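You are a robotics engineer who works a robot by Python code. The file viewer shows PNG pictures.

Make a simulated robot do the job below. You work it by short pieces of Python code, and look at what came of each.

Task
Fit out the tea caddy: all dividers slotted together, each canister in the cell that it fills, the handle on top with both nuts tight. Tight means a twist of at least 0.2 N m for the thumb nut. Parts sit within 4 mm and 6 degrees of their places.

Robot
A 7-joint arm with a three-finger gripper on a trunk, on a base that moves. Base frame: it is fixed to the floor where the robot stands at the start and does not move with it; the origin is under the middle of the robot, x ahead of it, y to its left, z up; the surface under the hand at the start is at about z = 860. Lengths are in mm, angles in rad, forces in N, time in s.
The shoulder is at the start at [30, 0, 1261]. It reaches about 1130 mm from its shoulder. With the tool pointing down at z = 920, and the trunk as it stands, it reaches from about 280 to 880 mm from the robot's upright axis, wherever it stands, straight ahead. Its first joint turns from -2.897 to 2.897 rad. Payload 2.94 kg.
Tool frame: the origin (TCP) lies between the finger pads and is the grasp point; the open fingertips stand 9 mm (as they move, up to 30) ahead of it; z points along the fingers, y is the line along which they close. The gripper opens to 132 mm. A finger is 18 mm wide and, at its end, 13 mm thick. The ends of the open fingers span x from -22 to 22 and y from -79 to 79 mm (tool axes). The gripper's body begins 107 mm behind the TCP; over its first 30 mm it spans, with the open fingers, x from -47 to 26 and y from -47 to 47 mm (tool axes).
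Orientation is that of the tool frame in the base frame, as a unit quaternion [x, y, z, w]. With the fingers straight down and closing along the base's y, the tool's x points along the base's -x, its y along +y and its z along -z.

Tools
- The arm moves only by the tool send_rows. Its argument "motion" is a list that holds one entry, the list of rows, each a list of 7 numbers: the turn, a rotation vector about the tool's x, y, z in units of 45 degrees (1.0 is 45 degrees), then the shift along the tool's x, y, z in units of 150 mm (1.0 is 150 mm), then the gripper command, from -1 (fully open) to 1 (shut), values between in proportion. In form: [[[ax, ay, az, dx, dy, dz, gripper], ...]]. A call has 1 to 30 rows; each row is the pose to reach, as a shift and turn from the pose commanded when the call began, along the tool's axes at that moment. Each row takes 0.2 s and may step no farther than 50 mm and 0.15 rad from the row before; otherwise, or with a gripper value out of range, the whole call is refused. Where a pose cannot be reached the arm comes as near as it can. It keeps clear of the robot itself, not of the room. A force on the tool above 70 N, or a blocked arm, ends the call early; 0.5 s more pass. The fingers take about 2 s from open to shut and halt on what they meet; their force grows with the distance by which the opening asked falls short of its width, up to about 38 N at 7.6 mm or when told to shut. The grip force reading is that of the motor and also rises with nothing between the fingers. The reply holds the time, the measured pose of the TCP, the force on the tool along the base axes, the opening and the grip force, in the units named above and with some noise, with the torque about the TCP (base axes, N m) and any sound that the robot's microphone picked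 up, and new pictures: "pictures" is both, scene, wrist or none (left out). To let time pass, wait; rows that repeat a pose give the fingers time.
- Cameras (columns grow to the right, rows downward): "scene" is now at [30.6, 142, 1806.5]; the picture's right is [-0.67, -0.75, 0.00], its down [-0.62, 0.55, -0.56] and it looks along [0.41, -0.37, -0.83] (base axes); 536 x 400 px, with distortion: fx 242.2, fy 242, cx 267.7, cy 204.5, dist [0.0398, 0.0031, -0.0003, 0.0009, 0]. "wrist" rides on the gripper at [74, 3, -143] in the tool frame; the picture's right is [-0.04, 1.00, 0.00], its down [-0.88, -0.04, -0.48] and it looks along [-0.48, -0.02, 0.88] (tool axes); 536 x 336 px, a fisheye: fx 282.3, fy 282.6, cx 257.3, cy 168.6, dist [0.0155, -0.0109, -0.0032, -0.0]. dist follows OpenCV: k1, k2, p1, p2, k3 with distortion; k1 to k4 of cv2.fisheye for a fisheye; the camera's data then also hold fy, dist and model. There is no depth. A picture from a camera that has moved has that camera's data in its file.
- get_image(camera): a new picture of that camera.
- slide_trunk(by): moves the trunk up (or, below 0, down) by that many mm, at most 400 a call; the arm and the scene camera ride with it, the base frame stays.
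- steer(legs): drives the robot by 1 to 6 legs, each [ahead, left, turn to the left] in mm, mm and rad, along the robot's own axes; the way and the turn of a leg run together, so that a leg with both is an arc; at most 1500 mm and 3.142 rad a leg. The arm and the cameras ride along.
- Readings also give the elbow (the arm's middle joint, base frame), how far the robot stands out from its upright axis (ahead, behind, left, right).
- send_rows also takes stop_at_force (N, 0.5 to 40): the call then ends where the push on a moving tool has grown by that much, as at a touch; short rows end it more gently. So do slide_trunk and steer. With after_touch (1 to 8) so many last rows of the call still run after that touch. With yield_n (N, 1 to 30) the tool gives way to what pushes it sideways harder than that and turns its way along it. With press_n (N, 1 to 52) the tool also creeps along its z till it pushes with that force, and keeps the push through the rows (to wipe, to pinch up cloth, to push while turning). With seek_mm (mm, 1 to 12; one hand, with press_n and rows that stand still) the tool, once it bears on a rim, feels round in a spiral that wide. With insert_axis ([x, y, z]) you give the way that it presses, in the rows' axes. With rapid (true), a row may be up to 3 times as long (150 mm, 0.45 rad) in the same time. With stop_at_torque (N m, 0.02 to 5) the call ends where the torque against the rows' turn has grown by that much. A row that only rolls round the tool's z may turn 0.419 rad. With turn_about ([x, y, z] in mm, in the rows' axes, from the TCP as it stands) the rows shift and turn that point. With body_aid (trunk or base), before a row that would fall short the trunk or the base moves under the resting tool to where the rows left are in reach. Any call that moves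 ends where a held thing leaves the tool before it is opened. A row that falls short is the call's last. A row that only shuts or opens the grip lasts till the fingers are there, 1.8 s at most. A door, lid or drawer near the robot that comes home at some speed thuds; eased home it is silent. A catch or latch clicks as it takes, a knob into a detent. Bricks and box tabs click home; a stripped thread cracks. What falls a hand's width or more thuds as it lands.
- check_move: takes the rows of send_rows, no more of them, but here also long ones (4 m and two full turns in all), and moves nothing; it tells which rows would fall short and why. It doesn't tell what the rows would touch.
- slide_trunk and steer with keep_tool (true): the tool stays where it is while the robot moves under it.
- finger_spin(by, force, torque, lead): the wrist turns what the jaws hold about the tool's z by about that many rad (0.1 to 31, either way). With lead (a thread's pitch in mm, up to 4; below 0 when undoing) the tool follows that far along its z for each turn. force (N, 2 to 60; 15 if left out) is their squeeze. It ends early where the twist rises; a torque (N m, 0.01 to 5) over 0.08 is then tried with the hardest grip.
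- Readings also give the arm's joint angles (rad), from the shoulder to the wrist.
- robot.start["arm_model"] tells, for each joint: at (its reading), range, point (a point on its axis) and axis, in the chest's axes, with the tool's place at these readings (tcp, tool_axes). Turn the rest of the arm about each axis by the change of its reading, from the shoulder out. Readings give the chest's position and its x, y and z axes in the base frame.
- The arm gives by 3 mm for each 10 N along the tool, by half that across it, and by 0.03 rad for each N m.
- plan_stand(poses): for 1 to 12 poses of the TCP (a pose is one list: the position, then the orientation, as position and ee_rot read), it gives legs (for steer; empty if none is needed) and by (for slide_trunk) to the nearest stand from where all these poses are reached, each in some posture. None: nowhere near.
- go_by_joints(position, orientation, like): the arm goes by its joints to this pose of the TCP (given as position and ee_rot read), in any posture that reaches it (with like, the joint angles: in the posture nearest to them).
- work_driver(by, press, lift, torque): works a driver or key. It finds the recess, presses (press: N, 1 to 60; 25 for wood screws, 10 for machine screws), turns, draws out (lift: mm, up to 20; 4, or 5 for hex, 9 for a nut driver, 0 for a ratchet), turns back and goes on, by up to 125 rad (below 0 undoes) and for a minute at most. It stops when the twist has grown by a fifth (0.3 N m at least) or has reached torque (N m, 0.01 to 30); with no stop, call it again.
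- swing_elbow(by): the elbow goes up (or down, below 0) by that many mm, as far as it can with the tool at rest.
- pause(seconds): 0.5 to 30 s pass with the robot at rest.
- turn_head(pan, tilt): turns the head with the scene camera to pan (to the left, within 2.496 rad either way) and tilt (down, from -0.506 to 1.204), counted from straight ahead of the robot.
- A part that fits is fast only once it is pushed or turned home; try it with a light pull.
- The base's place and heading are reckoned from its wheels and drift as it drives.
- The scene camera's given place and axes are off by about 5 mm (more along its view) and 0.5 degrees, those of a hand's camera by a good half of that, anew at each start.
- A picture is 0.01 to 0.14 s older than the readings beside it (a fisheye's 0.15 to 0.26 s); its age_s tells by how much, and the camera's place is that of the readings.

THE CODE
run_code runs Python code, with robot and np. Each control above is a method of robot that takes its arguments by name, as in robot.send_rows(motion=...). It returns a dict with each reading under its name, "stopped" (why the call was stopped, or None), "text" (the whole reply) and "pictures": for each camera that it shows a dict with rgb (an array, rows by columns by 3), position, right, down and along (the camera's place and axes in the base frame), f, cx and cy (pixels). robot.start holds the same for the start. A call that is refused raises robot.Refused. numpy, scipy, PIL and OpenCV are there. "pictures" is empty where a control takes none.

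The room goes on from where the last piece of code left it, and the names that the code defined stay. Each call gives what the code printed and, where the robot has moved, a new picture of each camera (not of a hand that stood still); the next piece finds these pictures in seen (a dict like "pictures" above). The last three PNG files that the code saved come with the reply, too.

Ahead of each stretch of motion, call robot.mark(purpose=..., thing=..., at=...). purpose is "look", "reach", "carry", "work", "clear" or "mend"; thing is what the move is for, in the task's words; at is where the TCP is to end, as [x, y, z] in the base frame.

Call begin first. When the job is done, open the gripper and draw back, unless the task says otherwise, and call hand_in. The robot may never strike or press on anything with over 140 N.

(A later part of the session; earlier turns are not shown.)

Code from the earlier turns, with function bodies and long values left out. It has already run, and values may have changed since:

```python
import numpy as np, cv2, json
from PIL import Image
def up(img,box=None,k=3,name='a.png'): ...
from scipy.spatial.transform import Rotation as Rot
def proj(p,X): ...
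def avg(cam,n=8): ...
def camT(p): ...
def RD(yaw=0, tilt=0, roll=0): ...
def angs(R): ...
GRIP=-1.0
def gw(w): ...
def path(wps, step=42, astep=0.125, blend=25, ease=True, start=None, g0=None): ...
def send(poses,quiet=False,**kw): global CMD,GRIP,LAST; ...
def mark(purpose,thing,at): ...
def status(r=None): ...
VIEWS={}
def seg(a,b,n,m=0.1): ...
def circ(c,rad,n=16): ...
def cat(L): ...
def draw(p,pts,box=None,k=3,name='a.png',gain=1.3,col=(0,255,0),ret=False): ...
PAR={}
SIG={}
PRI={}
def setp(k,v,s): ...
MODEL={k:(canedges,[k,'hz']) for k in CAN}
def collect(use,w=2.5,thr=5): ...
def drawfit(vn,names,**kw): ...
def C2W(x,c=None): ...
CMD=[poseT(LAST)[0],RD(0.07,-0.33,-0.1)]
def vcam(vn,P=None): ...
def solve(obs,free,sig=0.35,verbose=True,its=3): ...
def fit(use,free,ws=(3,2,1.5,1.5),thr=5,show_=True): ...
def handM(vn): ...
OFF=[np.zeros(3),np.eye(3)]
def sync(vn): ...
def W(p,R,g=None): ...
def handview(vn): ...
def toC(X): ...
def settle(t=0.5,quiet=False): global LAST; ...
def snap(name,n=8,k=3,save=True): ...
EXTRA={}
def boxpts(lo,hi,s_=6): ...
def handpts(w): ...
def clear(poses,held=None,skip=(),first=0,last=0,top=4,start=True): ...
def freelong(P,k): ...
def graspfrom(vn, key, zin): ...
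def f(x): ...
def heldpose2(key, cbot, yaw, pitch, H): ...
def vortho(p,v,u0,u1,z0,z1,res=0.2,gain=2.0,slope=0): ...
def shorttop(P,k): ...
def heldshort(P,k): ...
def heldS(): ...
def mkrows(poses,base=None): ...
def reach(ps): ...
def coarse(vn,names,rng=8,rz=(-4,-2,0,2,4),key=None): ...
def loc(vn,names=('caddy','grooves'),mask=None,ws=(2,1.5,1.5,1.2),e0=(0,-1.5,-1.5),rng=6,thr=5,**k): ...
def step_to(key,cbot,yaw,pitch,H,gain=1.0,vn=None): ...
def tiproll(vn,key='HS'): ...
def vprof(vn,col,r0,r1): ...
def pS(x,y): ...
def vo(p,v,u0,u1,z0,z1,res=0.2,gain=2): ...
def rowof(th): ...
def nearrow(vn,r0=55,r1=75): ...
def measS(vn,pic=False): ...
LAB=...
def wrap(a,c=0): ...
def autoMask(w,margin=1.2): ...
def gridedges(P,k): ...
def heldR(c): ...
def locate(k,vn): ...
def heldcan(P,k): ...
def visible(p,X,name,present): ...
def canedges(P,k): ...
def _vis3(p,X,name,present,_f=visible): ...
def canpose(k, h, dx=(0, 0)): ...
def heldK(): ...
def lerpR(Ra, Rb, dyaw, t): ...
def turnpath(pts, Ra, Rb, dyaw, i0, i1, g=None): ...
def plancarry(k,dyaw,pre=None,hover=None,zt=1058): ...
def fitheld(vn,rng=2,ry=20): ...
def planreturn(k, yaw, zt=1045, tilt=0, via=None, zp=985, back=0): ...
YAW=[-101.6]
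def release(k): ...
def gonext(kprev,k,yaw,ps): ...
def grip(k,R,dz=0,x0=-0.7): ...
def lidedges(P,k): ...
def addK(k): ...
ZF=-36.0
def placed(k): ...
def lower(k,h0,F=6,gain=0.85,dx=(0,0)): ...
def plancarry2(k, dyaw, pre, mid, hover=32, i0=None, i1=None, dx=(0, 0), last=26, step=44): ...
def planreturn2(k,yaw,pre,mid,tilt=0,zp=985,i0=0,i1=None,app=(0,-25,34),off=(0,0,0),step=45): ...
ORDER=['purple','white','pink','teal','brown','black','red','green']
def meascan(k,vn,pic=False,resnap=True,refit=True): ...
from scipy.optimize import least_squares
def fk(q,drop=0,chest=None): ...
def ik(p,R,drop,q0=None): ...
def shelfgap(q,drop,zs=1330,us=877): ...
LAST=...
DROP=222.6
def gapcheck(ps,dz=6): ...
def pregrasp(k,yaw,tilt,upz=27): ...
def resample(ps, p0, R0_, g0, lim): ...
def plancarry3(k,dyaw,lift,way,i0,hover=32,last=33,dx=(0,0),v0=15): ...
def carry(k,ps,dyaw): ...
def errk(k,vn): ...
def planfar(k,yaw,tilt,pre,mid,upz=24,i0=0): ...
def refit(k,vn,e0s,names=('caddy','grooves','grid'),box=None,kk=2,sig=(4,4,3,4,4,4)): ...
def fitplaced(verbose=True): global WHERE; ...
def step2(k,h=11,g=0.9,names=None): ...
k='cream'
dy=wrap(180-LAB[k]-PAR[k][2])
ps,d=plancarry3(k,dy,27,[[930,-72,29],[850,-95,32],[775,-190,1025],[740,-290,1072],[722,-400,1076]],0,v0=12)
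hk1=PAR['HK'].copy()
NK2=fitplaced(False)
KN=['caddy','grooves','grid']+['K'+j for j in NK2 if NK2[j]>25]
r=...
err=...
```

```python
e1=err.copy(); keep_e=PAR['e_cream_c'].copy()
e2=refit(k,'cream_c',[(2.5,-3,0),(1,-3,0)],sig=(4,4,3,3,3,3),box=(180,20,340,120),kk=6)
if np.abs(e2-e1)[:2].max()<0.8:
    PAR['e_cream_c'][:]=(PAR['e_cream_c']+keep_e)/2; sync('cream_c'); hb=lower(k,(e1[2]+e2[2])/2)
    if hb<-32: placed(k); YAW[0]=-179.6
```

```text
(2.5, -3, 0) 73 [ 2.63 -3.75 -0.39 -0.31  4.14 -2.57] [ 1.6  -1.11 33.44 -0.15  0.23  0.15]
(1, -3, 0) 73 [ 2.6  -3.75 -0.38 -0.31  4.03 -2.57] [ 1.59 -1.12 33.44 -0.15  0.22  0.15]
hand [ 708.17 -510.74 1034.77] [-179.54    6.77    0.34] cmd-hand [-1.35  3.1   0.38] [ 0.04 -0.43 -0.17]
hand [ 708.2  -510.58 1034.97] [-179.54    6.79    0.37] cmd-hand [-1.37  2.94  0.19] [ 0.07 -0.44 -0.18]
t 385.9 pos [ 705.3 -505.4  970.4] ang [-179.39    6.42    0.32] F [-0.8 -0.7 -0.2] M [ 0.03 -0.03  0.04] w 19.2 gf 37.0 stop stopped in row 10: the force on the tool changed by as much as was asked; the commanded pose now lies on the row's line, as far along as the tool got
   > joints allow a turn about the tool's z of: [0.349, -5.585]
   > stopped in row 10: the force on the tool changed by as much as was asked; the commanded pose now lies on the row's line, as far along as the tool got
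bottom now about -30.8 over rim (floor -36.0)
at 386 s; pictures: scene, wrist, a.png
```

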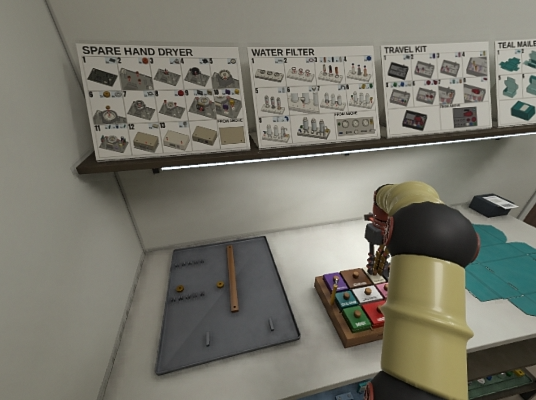

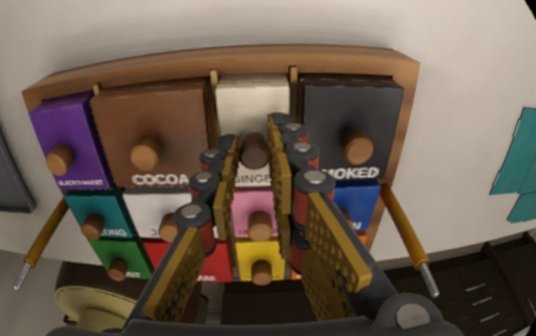

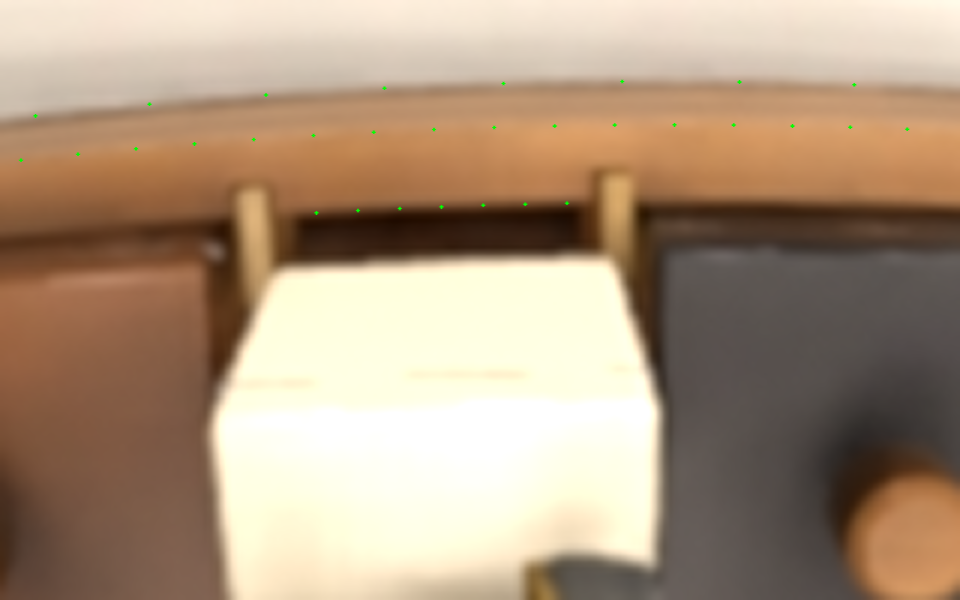

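```python
vn='cream_e'; snap(vn,save=False); VIEWS[vn]['mask']=autoMask(VIEWS[vn]['w'])
e=refit(k,vn,[(2.5,-3,0),(2.5,-3,-3),(1,-3,-4)],names=KN,sig=(4,4,4,3,3,3)); print(LAST['ft_force'])
```

```text
(2.5, -3, 0) 187 [ 3.45 -3.78 -1.7  -1.32  6.26 -2.84] [  1.33   0.45 -32.08  -0.17   0.24   0.2 ]
(2.5, -3, -3) 187 [ 3.48 -3.79 -1.73 -1.29  6.42 -2.87] [  1.33   0.44 -32.1   -0.17   0.25   0.2 ]
(1, -3, -4) 186 [ 3.32 -3.61 -1.64 -1.92  5.86 -2.82] [  1.29   0.48 -32.06  -0.17   0.22   0.23]
hand [ 707.92 -509.11  969.25] [-179.56    6.78    0.39] cmd-hand [-2.65  3.7   1.15] [ 0.08 -0.36  0.16]
[-0.9, -0.5, -0.2]
at 386 s; pictures: a.png
```

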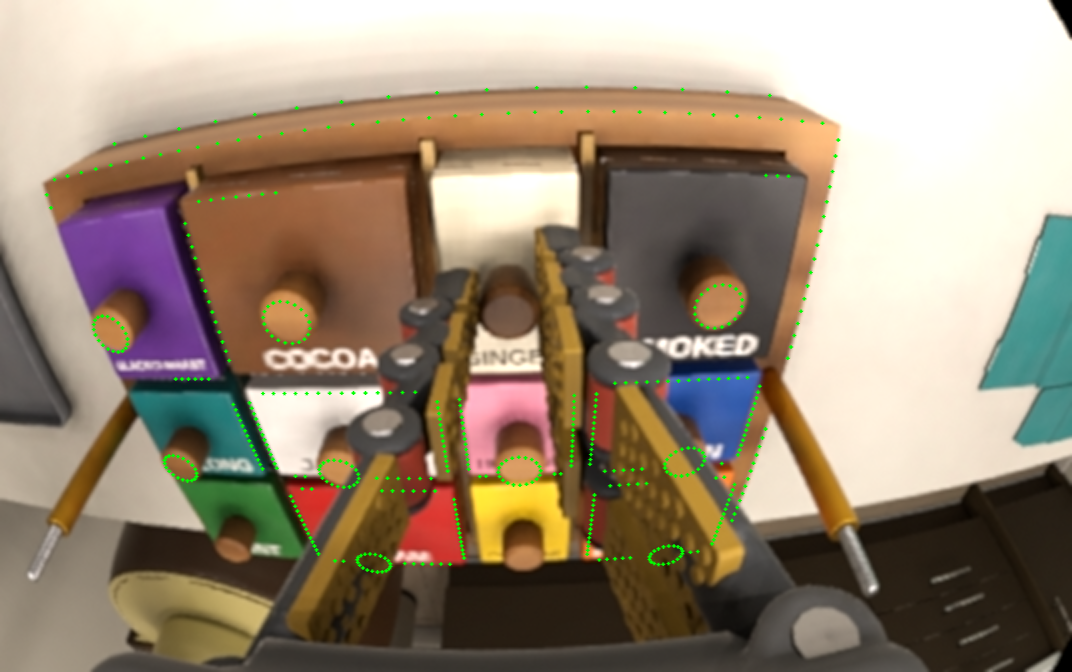

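```python
placed('cream'); YAW[0]=-179.5
c=PAR['caddy']; PL=C2W([0,154.3,0])[0][:2]; PR=C2W([0,-154.3,0])[0][:2]; print(PL,PR)
def tile(vn,P0,pts,h=22,kk=7,gain=1.3):
    p=vcam(vn); q=proj(p,np.array([P0]))[0]; x0=int(np.clip(q[0]-h,0,536-2*h)); y0=int(np.clip(q[1]-h,0,336-2*h))
    return draw(p,pts,box=(x0,y0,x0+2*h,y0+2*h),k=kk,gain=gain,ret=True)
def postpts(P0,zs=997,zt=1025): return np.vstack([circ([P0[0],P0[1],zs],5,10)[0],circ([P0[0],P0[1],zt],3,8)[0]])
rows=[]
for P0,vs in[(PL,['purple_d','purple_e','teal_c','green_c','cream_c']),(PR,['black_c','blue_c','blue_d','orange_c','cream_c'])]:
    rows.append(np.hstack([tile(v,[P0[0],P0[1],1012],postpts(P0),h=28,kk=6,gain=1.0) for v in vs]))
Image.fromarray(np.vstack(rows)).save('a.png')
```

```text
[ 638.43233237 -317.66127134] [ 638.75852972 -626.26109894]
at 386 s; pictures: a.png
```

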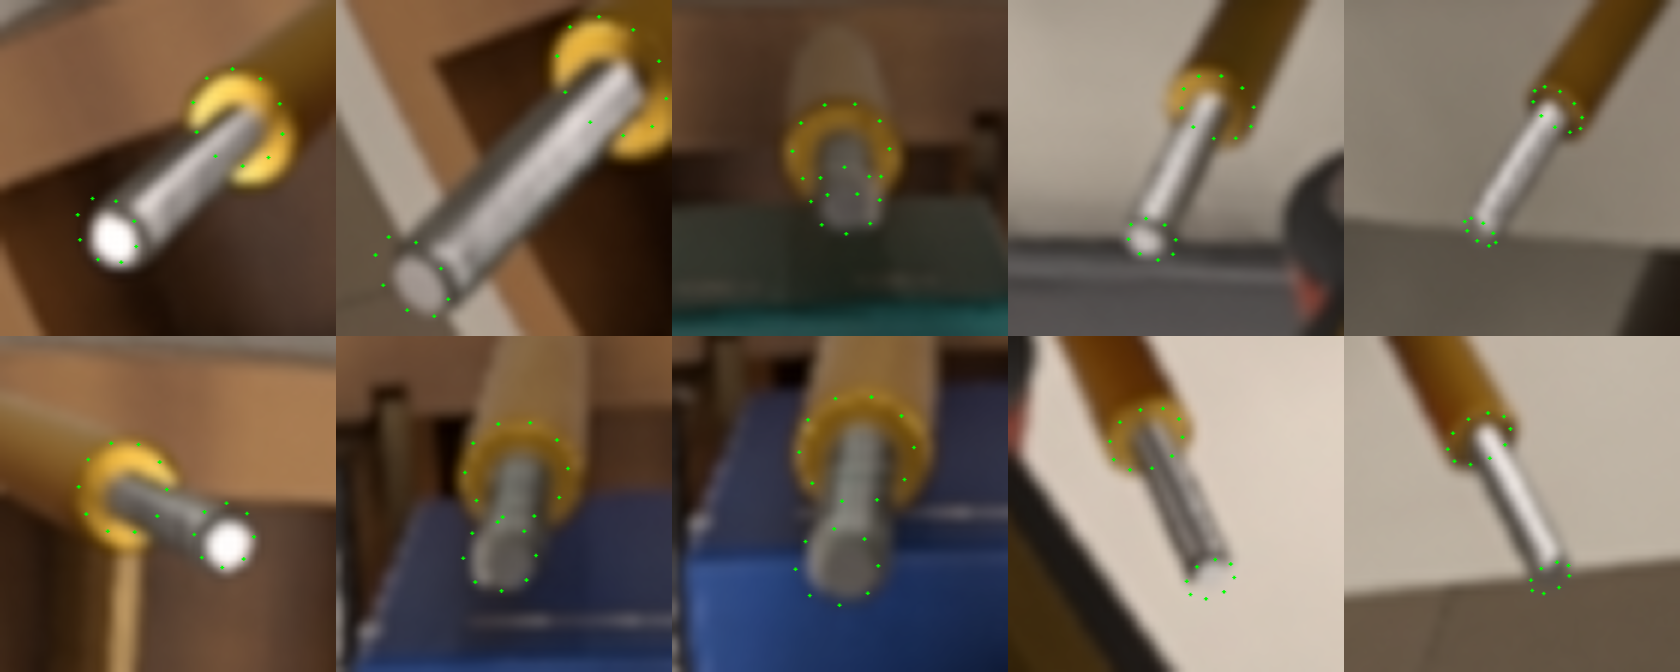

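```python
def tilepx(vn,P0,xy,h=28,kk=6):
    q=proj(vcam(vn),np.array([P0]))[0]; x0=int(np.clip(q[0]-h,0,536-2*h)); y0=int(np.clip(q[1]-h,0,336-2*h)); return np.array([x0+(xy[0]+.5)/kk-.5,y0+(xy[1]+.5)/kk-.5])
def tri2(obs,x0):
    f=lambda x:np.concatenate([proj(vcam(v),x[None])[0]-q for v,q in obs]); s=least_squares(f,np.array(x0,float),loss='soft_l1',f_scale=.5); return s.x,np.abs(f(s.x)).max()
Lv=['purple_d','purple_e','teal_c','green_c','cream_c']; Rv=['black_c','blue_c','blue_d','orange_c','cream_c']
for nm,P0,vs,qs in[('Ltip',PL,Lv,[(113,238),(84,284),(178,203),(138,240),(139,228)]),('Lsh',PL,Lv,[(241,127),(276,88),(171,152),(202,107),(212,112)]),('Rtip',PR,Rv,[(228,210),(168,226),(175,229),(206,242),(207,235)]),('Rsh',PR,Rv,[(129,159),(185,139),(191,116),(142,101),(140,103)])]:
    obs=[(v,tilepx(v,[P0[0],P0[1],1012],q)) for v,q in zip(vs,qs) if v!='purple_e']; x,e=tri2(obs,[P0[0],P0[1],1010]); print(nm,x.round(2),toC(x)[0].round(2),round(e,2))
print(PAR['handle'],PAR['hole'])
hc=PAR['handle']; hd=np.array([np.cos(np.radians(hc[2])),np.sin(np.radians(hc[2]))]); H1=hc[:2]-hd*hc[6]/2; H2=hc[:2]+hd*hc[6]/2; print(H1,H2)
r1=[tile(v,[*H1,871.7],circ([*H1,871.7],3.3,10)[0],h=18,kk=9,gain=1.5) for v in['white_a','pink_a','brown_a','green_a','purple_a']]
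r2=[tile(v,[835,38,870],None,h=18,kk=9,gain=1.1) for v in['red_a','pink_a','green_a','orange_a','white_a']]
r3=[tile(v,[852,187,870],None,h=18,kk=9,gain=1.3) for v in['brown_a','orange_a','orange_a2','white_a','s0a']]
Image.fromarray(np.vstack([np.hstack(r) for r in(r1,r2,r3)])).save('a.png')
```

```text
Ltip [ 638.91 -318.14 1025.16] [  0.48 153.82 116.08] 0.59
Lsh [ 638.83 -318.26  997.9 ] [  0.4  153.7   88.82] 0.71
Rtip [ 638.37 -625.95 1025.03] [  -0.39 -153.98  115.95] 1.49
Rsh [ 638.31 -625.87  997.3 ] [  -0.45 -153.91   88.22] 1.28
[879.24724297 -10.2477268   -2.33897263 334.78709091  24.33823869 871.66595855 308.61525661] [3.29730248]
[725.06817355  -3.95021092] [1033.42631239  -16.54524268]
at 386 s; pictures: a.png
```

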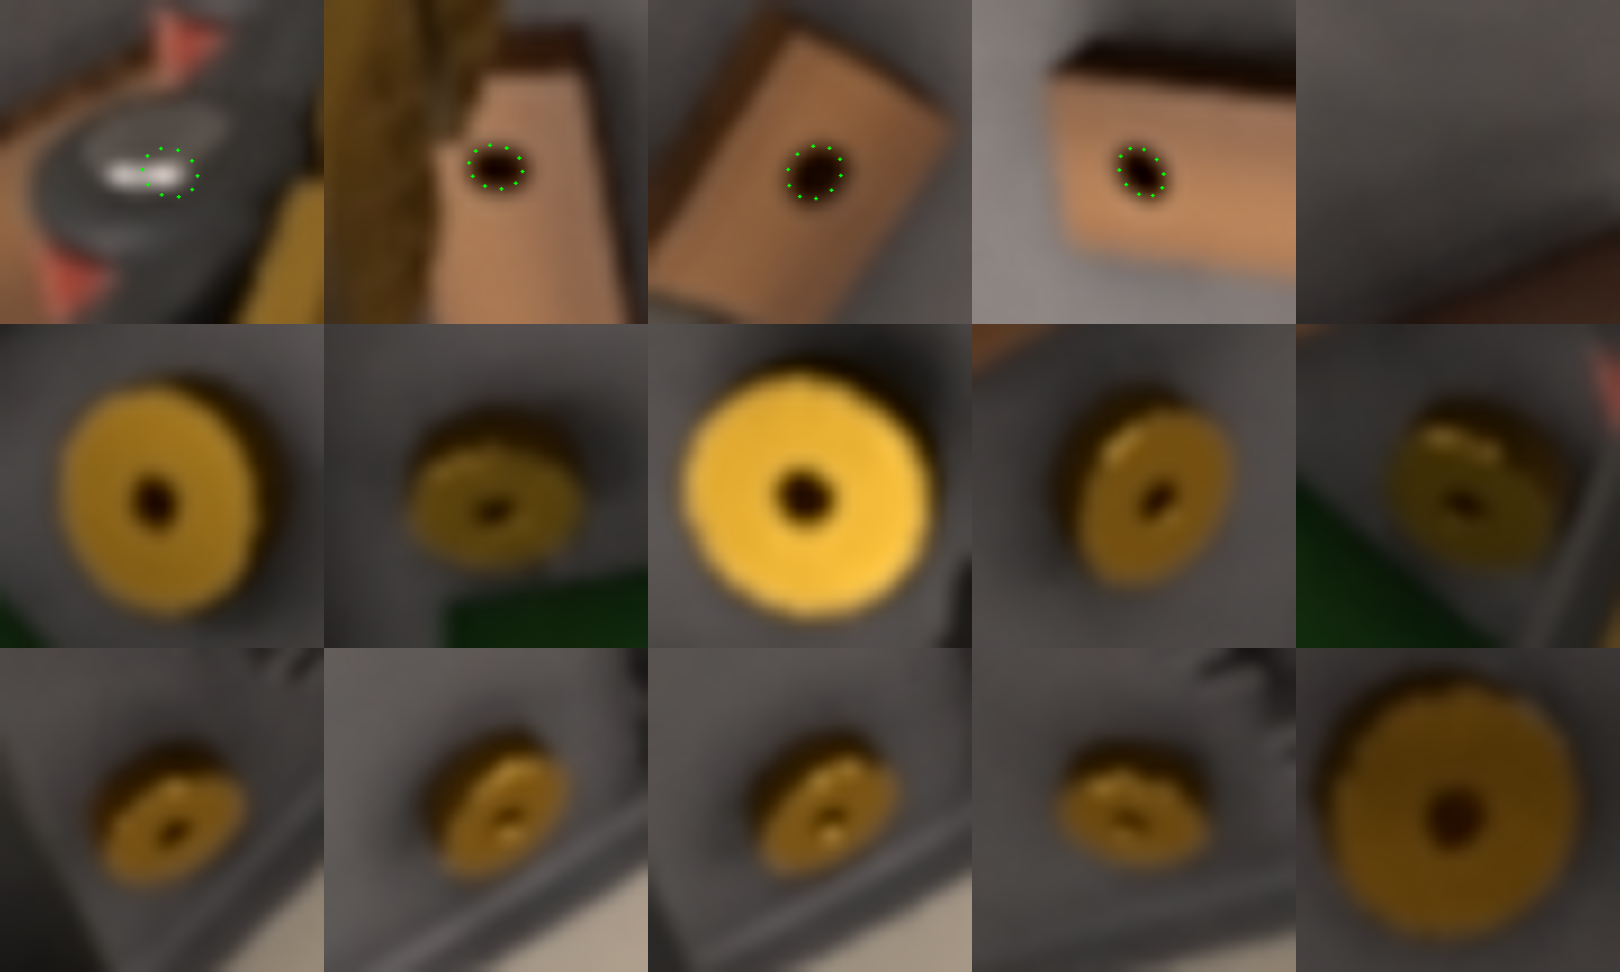

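```python
def nutedges(P,k):
    c=P[k]; z,r,rh=P['nz']; return cat([circ([c[0],c[1],z],r,24),circ([c[0],c[1],z],rh,10)])
setp('nz',[873,12.2,2.8],[3,1,1])
for nm,vs,qs,P0 in[('N1',['red_a','pink_a','green_a','orange_a','white_a'],[(154,502-324),(491-324,510-324),(805-648,497-324),(1158-972,500-324),(1463-1296,504-324)],[835,38,870]),('N2',['brown_a','orange_a','orange_a2','white_a','s0a'],[(174,831-648),(507-324,819-648),(830-648,819-648),(1130-972,821-648),(1455-1296,819-648)],[852,187,870])]:
    x,e=tri2([(v,tilepx(v,P0,q,18,9)) for v,q in zip(vs,qs)],P0); print(nm,x.round(2),round(e,2)); setp(nm,x[:2],[2,2]); MODEL[nm]=(nutedges,[nm,'nz'])
PAR['nz'][0]=873
fit({'red_a':['N1'],'green_a':['N1'],'orange_a':['N1'],'pink_a':['N1'],'s0a':['N2'],'brown_a':['N2'],'orange_a':['N1','N2']},['N1','N2','nz'],ws=(2,1.5,1.2),thr=3)
r2=[tile(v,[835,38,870],nutedges(PAR,'N1')[0],h=18,kk=9,gain=1.1) for v in['red_a','pink_a','green_a','orange_a','white_a']]
r3=[tile(v,[852,187,870],nutedges(PAR,'N2')[0],h=18,kk=9,gain=1.3) for v in['brown_a','orange_a','orange_a2','white_a','s0a']]
Image.fromarray(np.vstack([np.hstack(r) for r in(r2,r3)])).save('a.png')
for n in('N1','N2'): EXTRA[n]=(*PAR[n],0,24,24,860,875)
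GH=H1+hd*70; pc=CMD[0].copy(); Ra=CMD[1].copy(); tp=np.r_[GH,925]+[-1,0,2.5]
pts=[pc+[0,0,34],pc+[3,10,56],[735,-330,1024],[775,-130,985],tp+[0,-12,20],tp]
wp=turnpath(pts,Ra,RD(hc[2]),hc[2]-YAW[0],0,4); wp=[(p,R,gw(32 if i==0 else 40)) for i,(p,R,g) in enumerate(wp)]
ps=path(wp,step=45,astep=0.138,blend=18,g0=gw(32)); clear(ps,first=1,top=6); reach(ps); gapcheck(ps[::3],2)
```

```text
N1 [834.61  38.11 873.23] 0.66
N2 [850.87 184.37 873.37] 0.35
n 196 median abs px 0.189
N1 [834.73  38.27] +- [0.09 0.08]
N2 [850.45 184.57] +- [0.11 0.12]
nz [873.05  12.87   2.82] +- [0.1  0.06 0.08]
rows 25 closest: [((19.3, 1), ('hand', 'cream knob')), ((23.3, 24), ('hand', 'N1')), ((31.2, 1), ('hand', 'brown knob')), ((33.8, 1), ('hand', 'black knob')), ((35.7, 24), ('hand', 'table')), ((37.0, 1), ('hand', 'cream'))]
every row is in reach
shelf gap, q4, err: [(98, np.float64(1.18), np.float64(0.0)), (83, np.float64(1.23), np.float64(0.0)), (81, np.float64(1.31), np.float64(0.0)), (80, np.float64(1.37), np.float64(0.0)), (78, np.float64(1.4), np.float64(0.0)), (75, np.float64(1.4), np.float64(0.0)), (73, np.float64(1.39), np.float64(0.0)), (78, np.float64(1.35), np.float64(0.0)), (99, np.float64(1.33), np.float64(0.0))]
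at 386 s; pictures: scene, wrist, a.png
```

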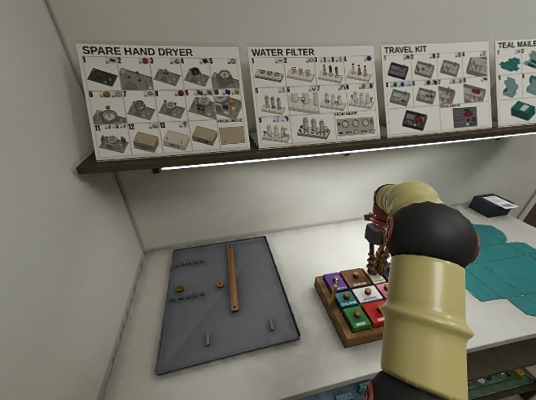

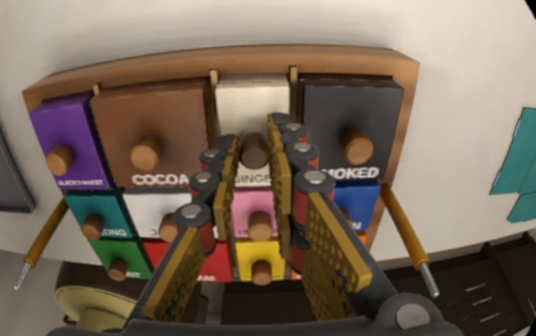

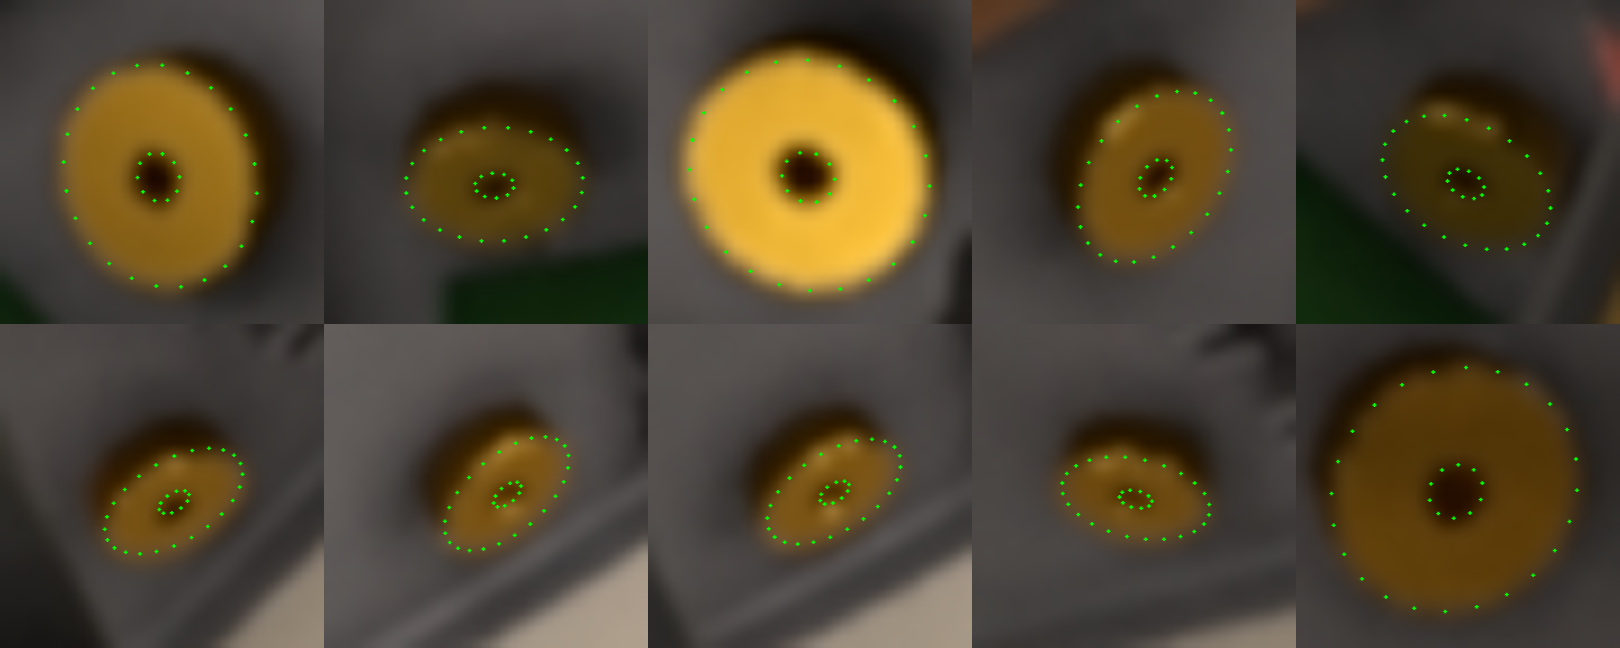

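```python
release('cream'); mark('reach','handle',[*GH,893]); r=send(ps); YAW[0]=hc[2]; settle(quiet=True); vn='h_a'; snap(vn,save=False); VIEWS[vn]['mask']=autoMask(VIEWS[vn]['w'])
loc(vn,['handle','N1','N2','caddy'],e0=(2,-1,-2.5),rng=4,thr=3); sync(vn); drawfit(vn,['handle','N1','N2','caddy'],k=2)
S7=camT(avg('scene',6)); up(S7['rgb'],(300,240,460,360),6,'s.png')
```

```text
t 392.7 pos [794.9  -8.1 928.2] ang [-2.46  0.08  0.24] F [ 0.  -0.1  0.1] M [0.   0.04 0.  ] w 40.4 gf 0.0 stop None
   > joints allow a turn about the tool's z of: [2.618, -3.142]
n 78 median abs px 0.136
e_h_a [-0.41  0.53 -1.21 -2.46 -0.87  0.78] +- [0.98 0.83 0.93 4.17 4.98 0.66]
hand [794.64  -7.77 927.27] [-2.42  0.14  0.1 ] cmd-hand [-0.63  0.96  0.23] [-0.1   0.14  0.08]
at 393 s; pictures: scene, wrist, a.png, s.png
```

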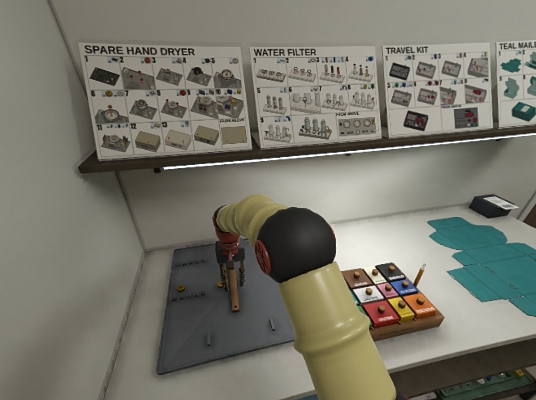

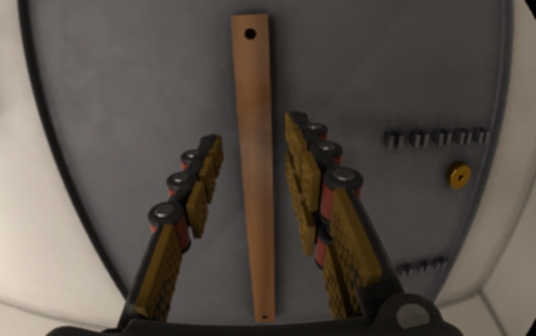

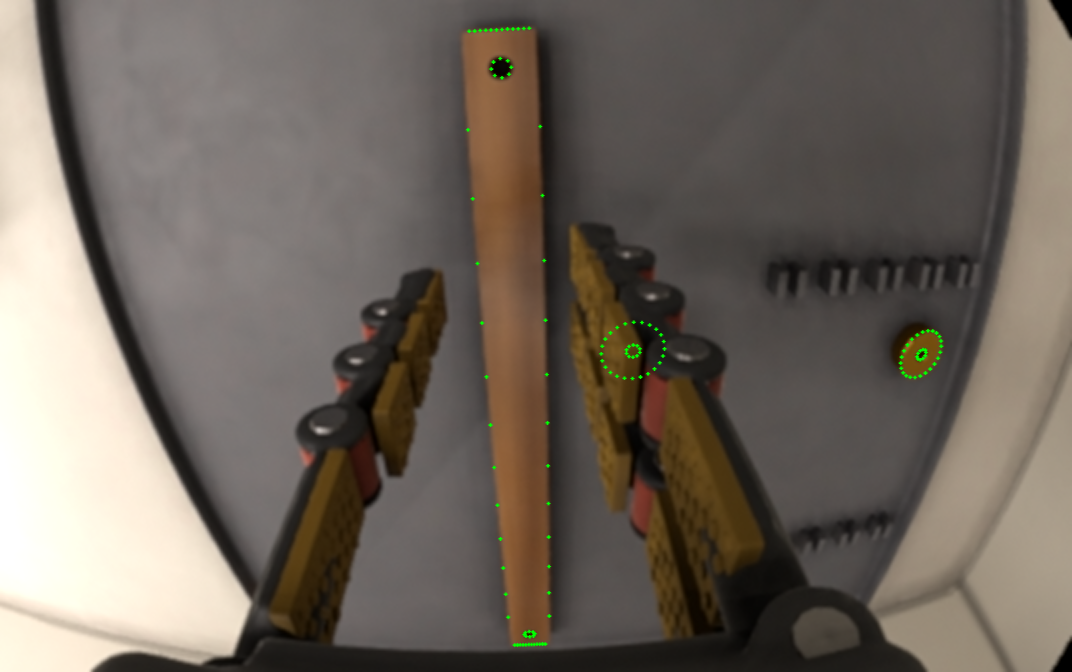

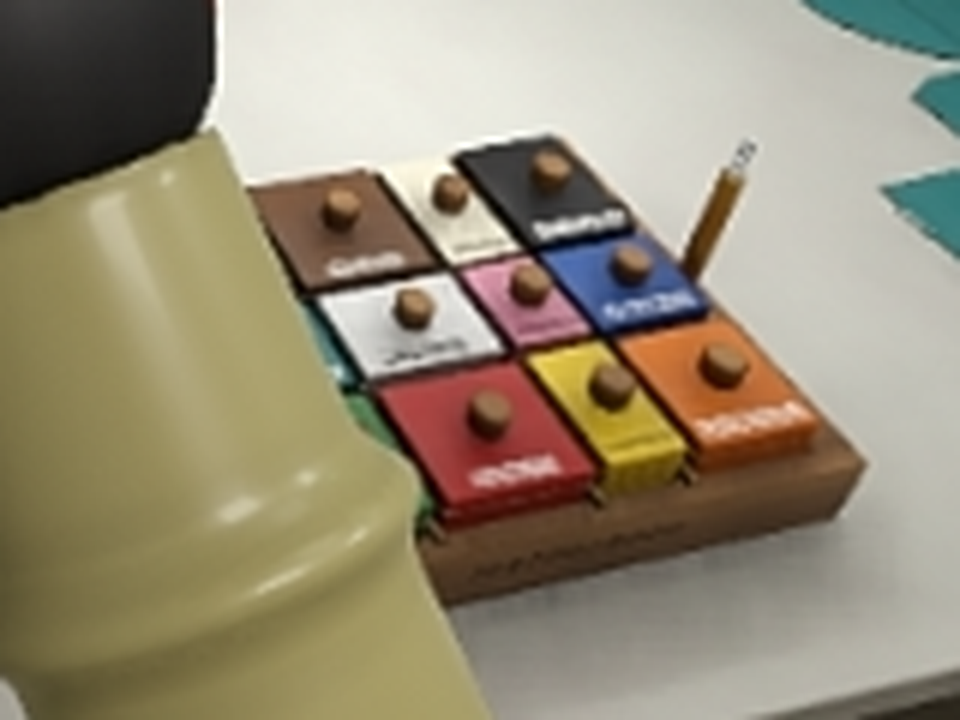

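```python
R=RD(hc[2]); g=np.r_[GH,892.8]-R[:,1]*0.3
ps=[W(g+[0,0,20],R,gw(38)),W(g+[0,0,7],R,gw(36)),W(g+[0,0,1.5],R,gw(35)),W(g,R,gw(34))]
r=send(ps); r=send([(CMD[0],CMD[1],-gw(132))]); vn='h_b'; snap(vn,save=False)
def heldHR(c): return np.array(c[:3]),Rot.from_rotvec(np.radians([c[4],c[5],c[3]])).as_matrix()
HL_,HW_,HSP=334.2,24.2,308.0
def heldhandle(P,k):
    # origin: the near hole's centre on the top face; the bar runs along -x
    o,R=heldHR(P[k]); w,rh,e=P['hdim']; L=[circ([0,0,0],rh,20),seg([e,-10,0],[e,10,0],8,0)]
    for s_ in(-1,1): L+=[seg([10,s_*w/2,0],[-40,s_*w/2,0],14,0),seg([-120,s_*w/2,0],[-290,s_*w/2,0],40,0)]
    X,T=cat(L); return o+X@R.T,T@R.T
MODEL['HH']=(heldhandle,['HH','hdim']); setp('hdim',[24.2,3.4,13.1],[.3,.3,.5]); setp('HH',[70,0.3,21.2,0,0,0],[2,1,1,1,.3,.6])
_vis3=visible
def visible(p,X,name,present):
    if name=='HH': return np.ones(len(X),bool)
    return _vis3(p,X,name,present)
def fithh(vn,ws=(2.5,1.8,1.4,1.2),free=('HH',)):
    hv=handview(vn); VIEWS[hv]['mask']=autoMask(VIEWS[vn]['w'],0.6); fit({hv:['HH']},list(free),ws=ws,thr=3)
fithh(vn,free=('HH','hdim')); drawfit('H'+vn,['HH'],k=3,box=(130,0,400,336))
```

```text
t 394.7 pos [793.7  -4.9 894.9] ang [-2.35 -0.1  -0.13] F [-0.   0.5  1. ] M [ 0.04  0.01 -0.06] w 38.4 gf 0.2 stop None
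   > joints allow a turn about the tool's z of: [2.618, -3.142]
t 395.7 pos [792.4  -6.5 893.5] ang [-2.35 -0.1  -0.13] F [0.1 1.6 0.1] M [ 0.01  0.01 -0.03] w 23.8 gf 37.8 stop None
   > mean force: [0.15, 0.04, -0.27]
   > joints allow a turn about the tool's z of: [2.618, -3.142]
n 111 median abs px 0.079
HH [70.61 -0.21 21.04 -0.1  -0.01 -0.42] +- [0.08 0.05 0.89 0.02 0.3  0.27]
hdim [24.26  3.71 13.  ] +- [0.15 0.06 0.14]
at 396 s; pictures: scene, wrist, a.png
```

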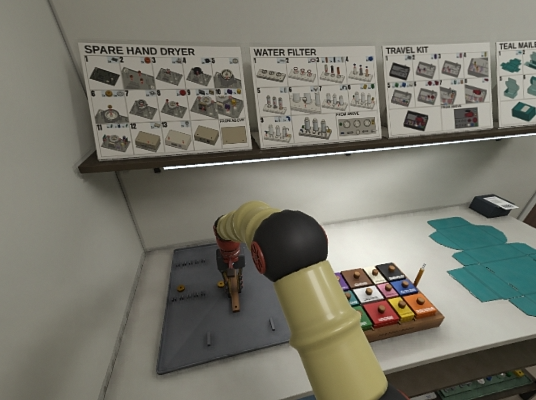

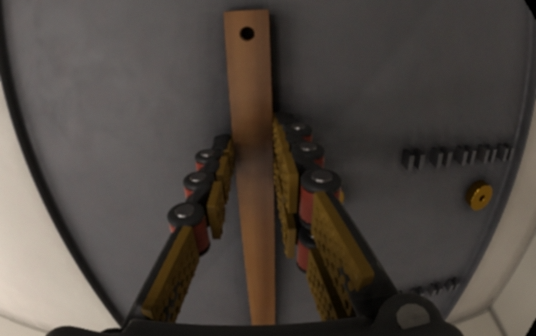

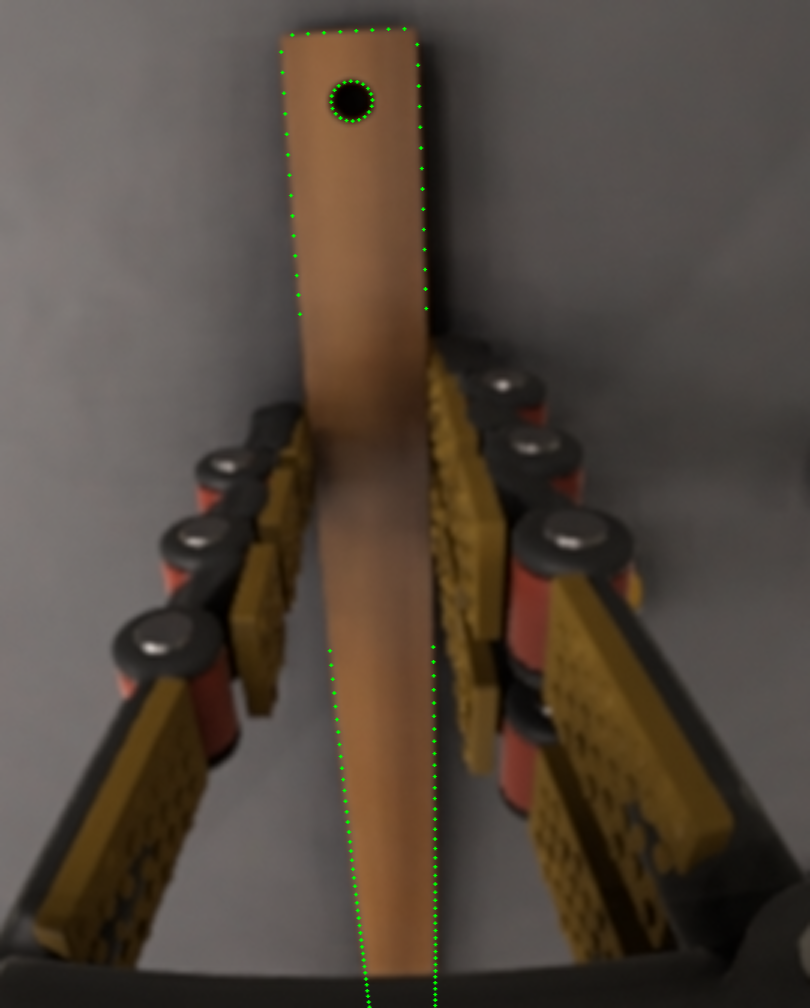

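```python
PAR['HH'][5]=-0.1
TL=C2W([0.0,153.85,0])[0]; TL[2]=1025.1; TR=C2W([0,-153.9,0])[0]; TR[2]=1025.1; HT=10.0
def heldH():
    o,R=heldHR(PAR['HH']); return o+boxpts([-321,-12,0],[13,12,10],6)@R.T
def hpose(h,tilt,dyaw=0,d=(0,0)):
    # the hand pose that has the near hole's lower mouth h above the left stud's tip
    o,R=heldHR(PAR['HH']); Rw=RD(-90+PAR['caddy'][2]+dyaw,tilt); hR=Rw@R.T
    return TL+[d[0],d[1],h]-hR@(o+R@[0,0,HT]),hR
pc=CMD[0].copy(); Ra=CMD[1].copy(); OFF[0]=np.array([1.2,2.4,0.3]); OFF[1]=np.eye(3)
tp,tR,_=W(*hpose(7,1.5)); print(tp)
pts=[pc+[0,0,22],pc+[-10,-15,70],[735,-150,1062],[660,-335,1085],tp+[0,0,16],tp]
ps=path(turnpath(pts,Ra,tR,-87.6,1,4),step=42,astep=0.12,blend=16); end=ps[-1][0]
ps=resample(ps,pc,Ra,GRIP,lambda x,s:min(50,12+0.5*s,9+0.45*np.linalg.norm(x-end)))
clear(ps,heldH(),first=2,top=6); clear(ps[:-3],heldH(),first=2); reach(ps); gapcheck(ps[::2],1); print(np.array([np.r_[p[0],angs(p[1])[0]] for p in ps]).round())
```

```text
[ 639.7929915 -385.5234673 1065.1516297]
rows 18 closest: [((6.0, 17), ('held', 'post L')), ((14.0, 17), ('held', 'post R')), ((25.4, 13), ('hand', 'post L')), ((46.7, 2), ('hand', 'N1')), ((50.2, 2), ('held', 'table')), ((51.6, 2), ('hand', 'table'))]
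rows 15 closest: [((25.3, 14), ('held', 'post L')), ((25.4, 13), ('hand', 'post L')), ((46.7, 2), ('hand', 'N1')), ((50.2, 2), ('held', 'table'))]
every row is in reach
shelf gap, q4, err: [(115, np.float64(1.34), np.float64(0.0)), (77, np.float64(1.34), np.float64(0.0)), (68, np.float64(1.38), np.float64(0.0)), (74, np.float64(1.39), np.float64(0.0)), (93, np.float64(1.41), np.float64(0.0)), (117, np.float64(1.45), np.float64(0.0)), (140, np.float64(1.46), np.float64(0.0)), (163, np.float64(1.46), np.float64(0.0)), (176, np.float64(1.47), np.float64(0.0))]
[[ 794.   -7.  909.   -2.]
 [ 790.  -13.  934.   -2.]
 [ 782.  -28.  964.   -4.]
 [ 773.  -50.  985.  -10.]
 [ 764.  -74. 1003.  -17.]
 [ 755.  -98. 1022.  -23.]
 [ 746. -122. 1040.  -30.]
 [ 736. -146. 1056.  -36.]
 [ 725. -174. 1065.  -43.]
 [ 714. -203. 1069.  -49.]
 [ 702. -232. 1072.  -56.]
 [ 690. -261. 1076.  -62.]
 [ 678. -290. 1079.  -69.]
 [ 666. -319. 1083.  -75.]
 [ 655. -348. 1084.  -82.]
 [ 646. -370. 1081.  -87.]
 [ 641. -383. 1076.  -90.]
 [ 640. -386. 1065.  -90.]]
at 396 s; pictures: scene, wrist
```

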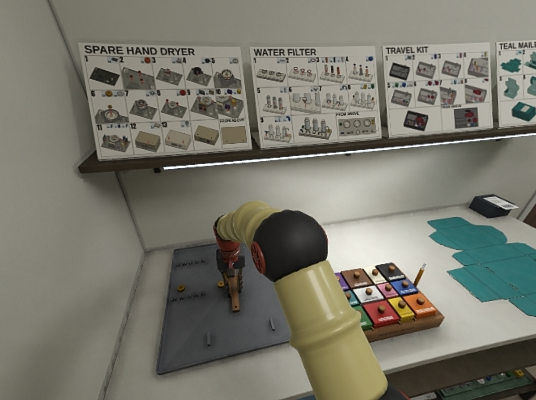

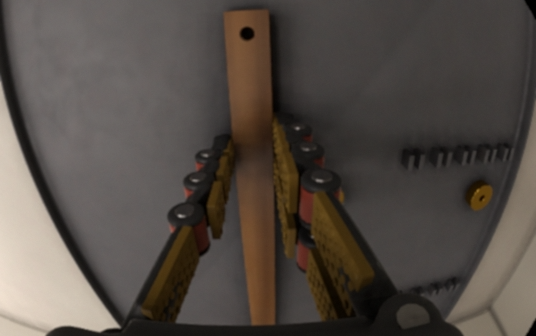

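```python
mark('carry','handle',hpose(-27.6,0)[0]); hh1=PAR['HH'].copy(); r=send(ps[:3]); snap('h_l',save=False); PRI['hdim'][:]=PAR['hdim']; PRI['HH'][:]=PAR['HH']; SIG['HH'][:]=[1,.5,.3,1,.3,2]; fithh('h_l'); drawfit('Hh_l',['HH'],k=3,box=(130,0,400,336))
```

```text
t 397.4 pos [781.9 -28.9 966. ] ang [-4.44 -0.1  -0.13] F [-0.6 -0.7 -0.5] M [0.02 0.04 0.  ] w 23.8 gf 38.2 stop None
   > joints allow a turn about the tool's z of: [2.618, -3.142]
n 105 median abs px 0.14
HH [70.78 -0.12 20.92 -0.02  0.01 -0.18] +- [0.08 0.05 0.28 0.03 0.3  0.24]
at 397 s; pictures: scene, wrist, a.png
```

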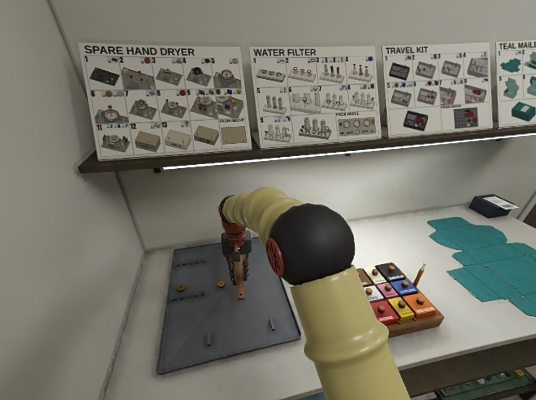

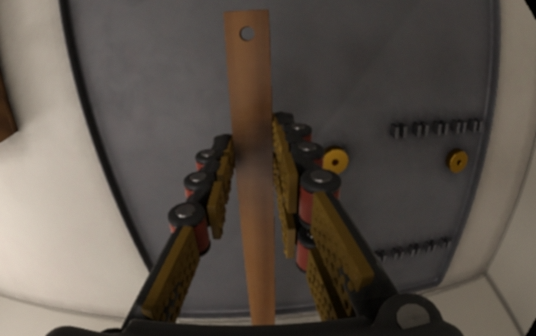

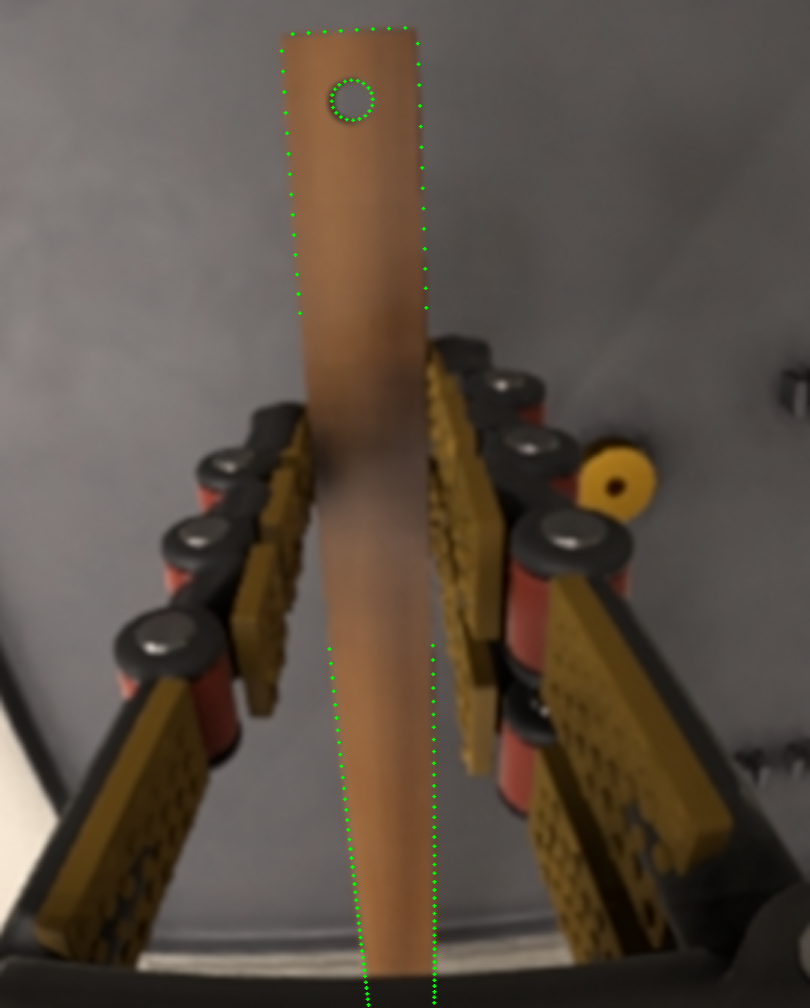

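```python
PAR['HH'][:]=[70.7,-0.16,21.0,-0.06,0,-0.1]; hh1=PAR['HH'].copy()
r=send(ps[3:]); YAW[0]=-90; settle(quiet=True)
BADV=[]; NK2=fitplaced(False); KN=['caddy','grooves','grid']+['K'+j for j in NK2 if NK2[j]>25]
def hmask(vn):
    m=autoMask(VIEWS[vn]['w']).copy(); o,R=heldHR(PAR['HH']); p=vcam('H'+vn)
    xs=np.linspace(15,-300,40); poly=np.vstack([np.c_[xs,np.full(40,-14.5),np.zeros(40)],np.c_[xs[::-1],np.full(40,14.5),np.zeros(40)]])
    cv2.fillPoly(m,[proj(p,o+poly@R.T).round().astype(np.int32)],1 if m.max()==1 else 255); return m
def herr(vn):
    o,R=heldHR(PAR['HH']); hp,hR=handM(vn); a=hp+hR@(o+R@[0,0,HT]); b=hp+hR@(o+R@[-HSP,0,HT])
    print('near hole - stud',(a-TL).round(2),' far hole - stud',(b-TR).round(2),'angles',angs(hR@R).round(2)); return a-TL,b-TR
def meash(vn,e0s=((1,-2.5,-1),(1,0,-1),(1,-5,-1),(-1.5,-2.5,-1)),names=None):
    snap(vn,save=False); handview(vn); VIEWS[vn]['mask']=hmask(vn); names=names or KN; best=None
    for e0 in e0s:
        setp('e_'+vn,np.r_[e0,0,0,0],[4,4,3,3,3,3])
        for w in(3,2,1.5,1.2): solve(collect({vn:names},w,4),['e_'+vn],verbose=False)
        n=sum(len(o[2]) for o in collect({vn:names},0.9,4))
        if best is None or n>best[0]: best=(n,PAR['e_'+vn].copy())
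    PAR['e_'+vn][:]=best[1]; print(best[0],best[1].round(2)); sync(vn); drawfit(vn,names,k=2)
    p=vcam(vn); A=draw(p,circ(TL,2.3,10)[0],box=(222,8,272,58),k=12,gain=1.0,ret=True); B=drawfit('H'+vn,['HH'],box=(222,8,272,58),k=12,gain=1.0,ret=True); Image.fromarray(np.hstack([A,B])).save('w.png')
    return herr(vn)
ea,eb=meash('h_c')
```

```text
t 401.4 pos [ 639.  -386.5 1064.4] ang [-90.15   0.81   0.09] F [-0.2 -0.2  0.5] M [0.06 0.01 0.01] w 23.8 gf 37.7 stop None
   > joints allow a turn about the tool's z of: [1.92, -4.014]
207 [ 2.79 -1.98  0.01 -4.21  2.41 -1.49]
hand [ 641.49 -389.26 1064.64] [-90.23   0.96   0.02] cmd-hand [-1.7   3.73  0.52] [-0.44  0.03  0.19]
near hole - stud [ 3.19 -0.99  7.36]  far hole - stud [ 1.94 -1.19 13.04] angles [-90.17   1.06   0.02]
at 402 s; pictures: scene, wrist, a.png, w.png
```

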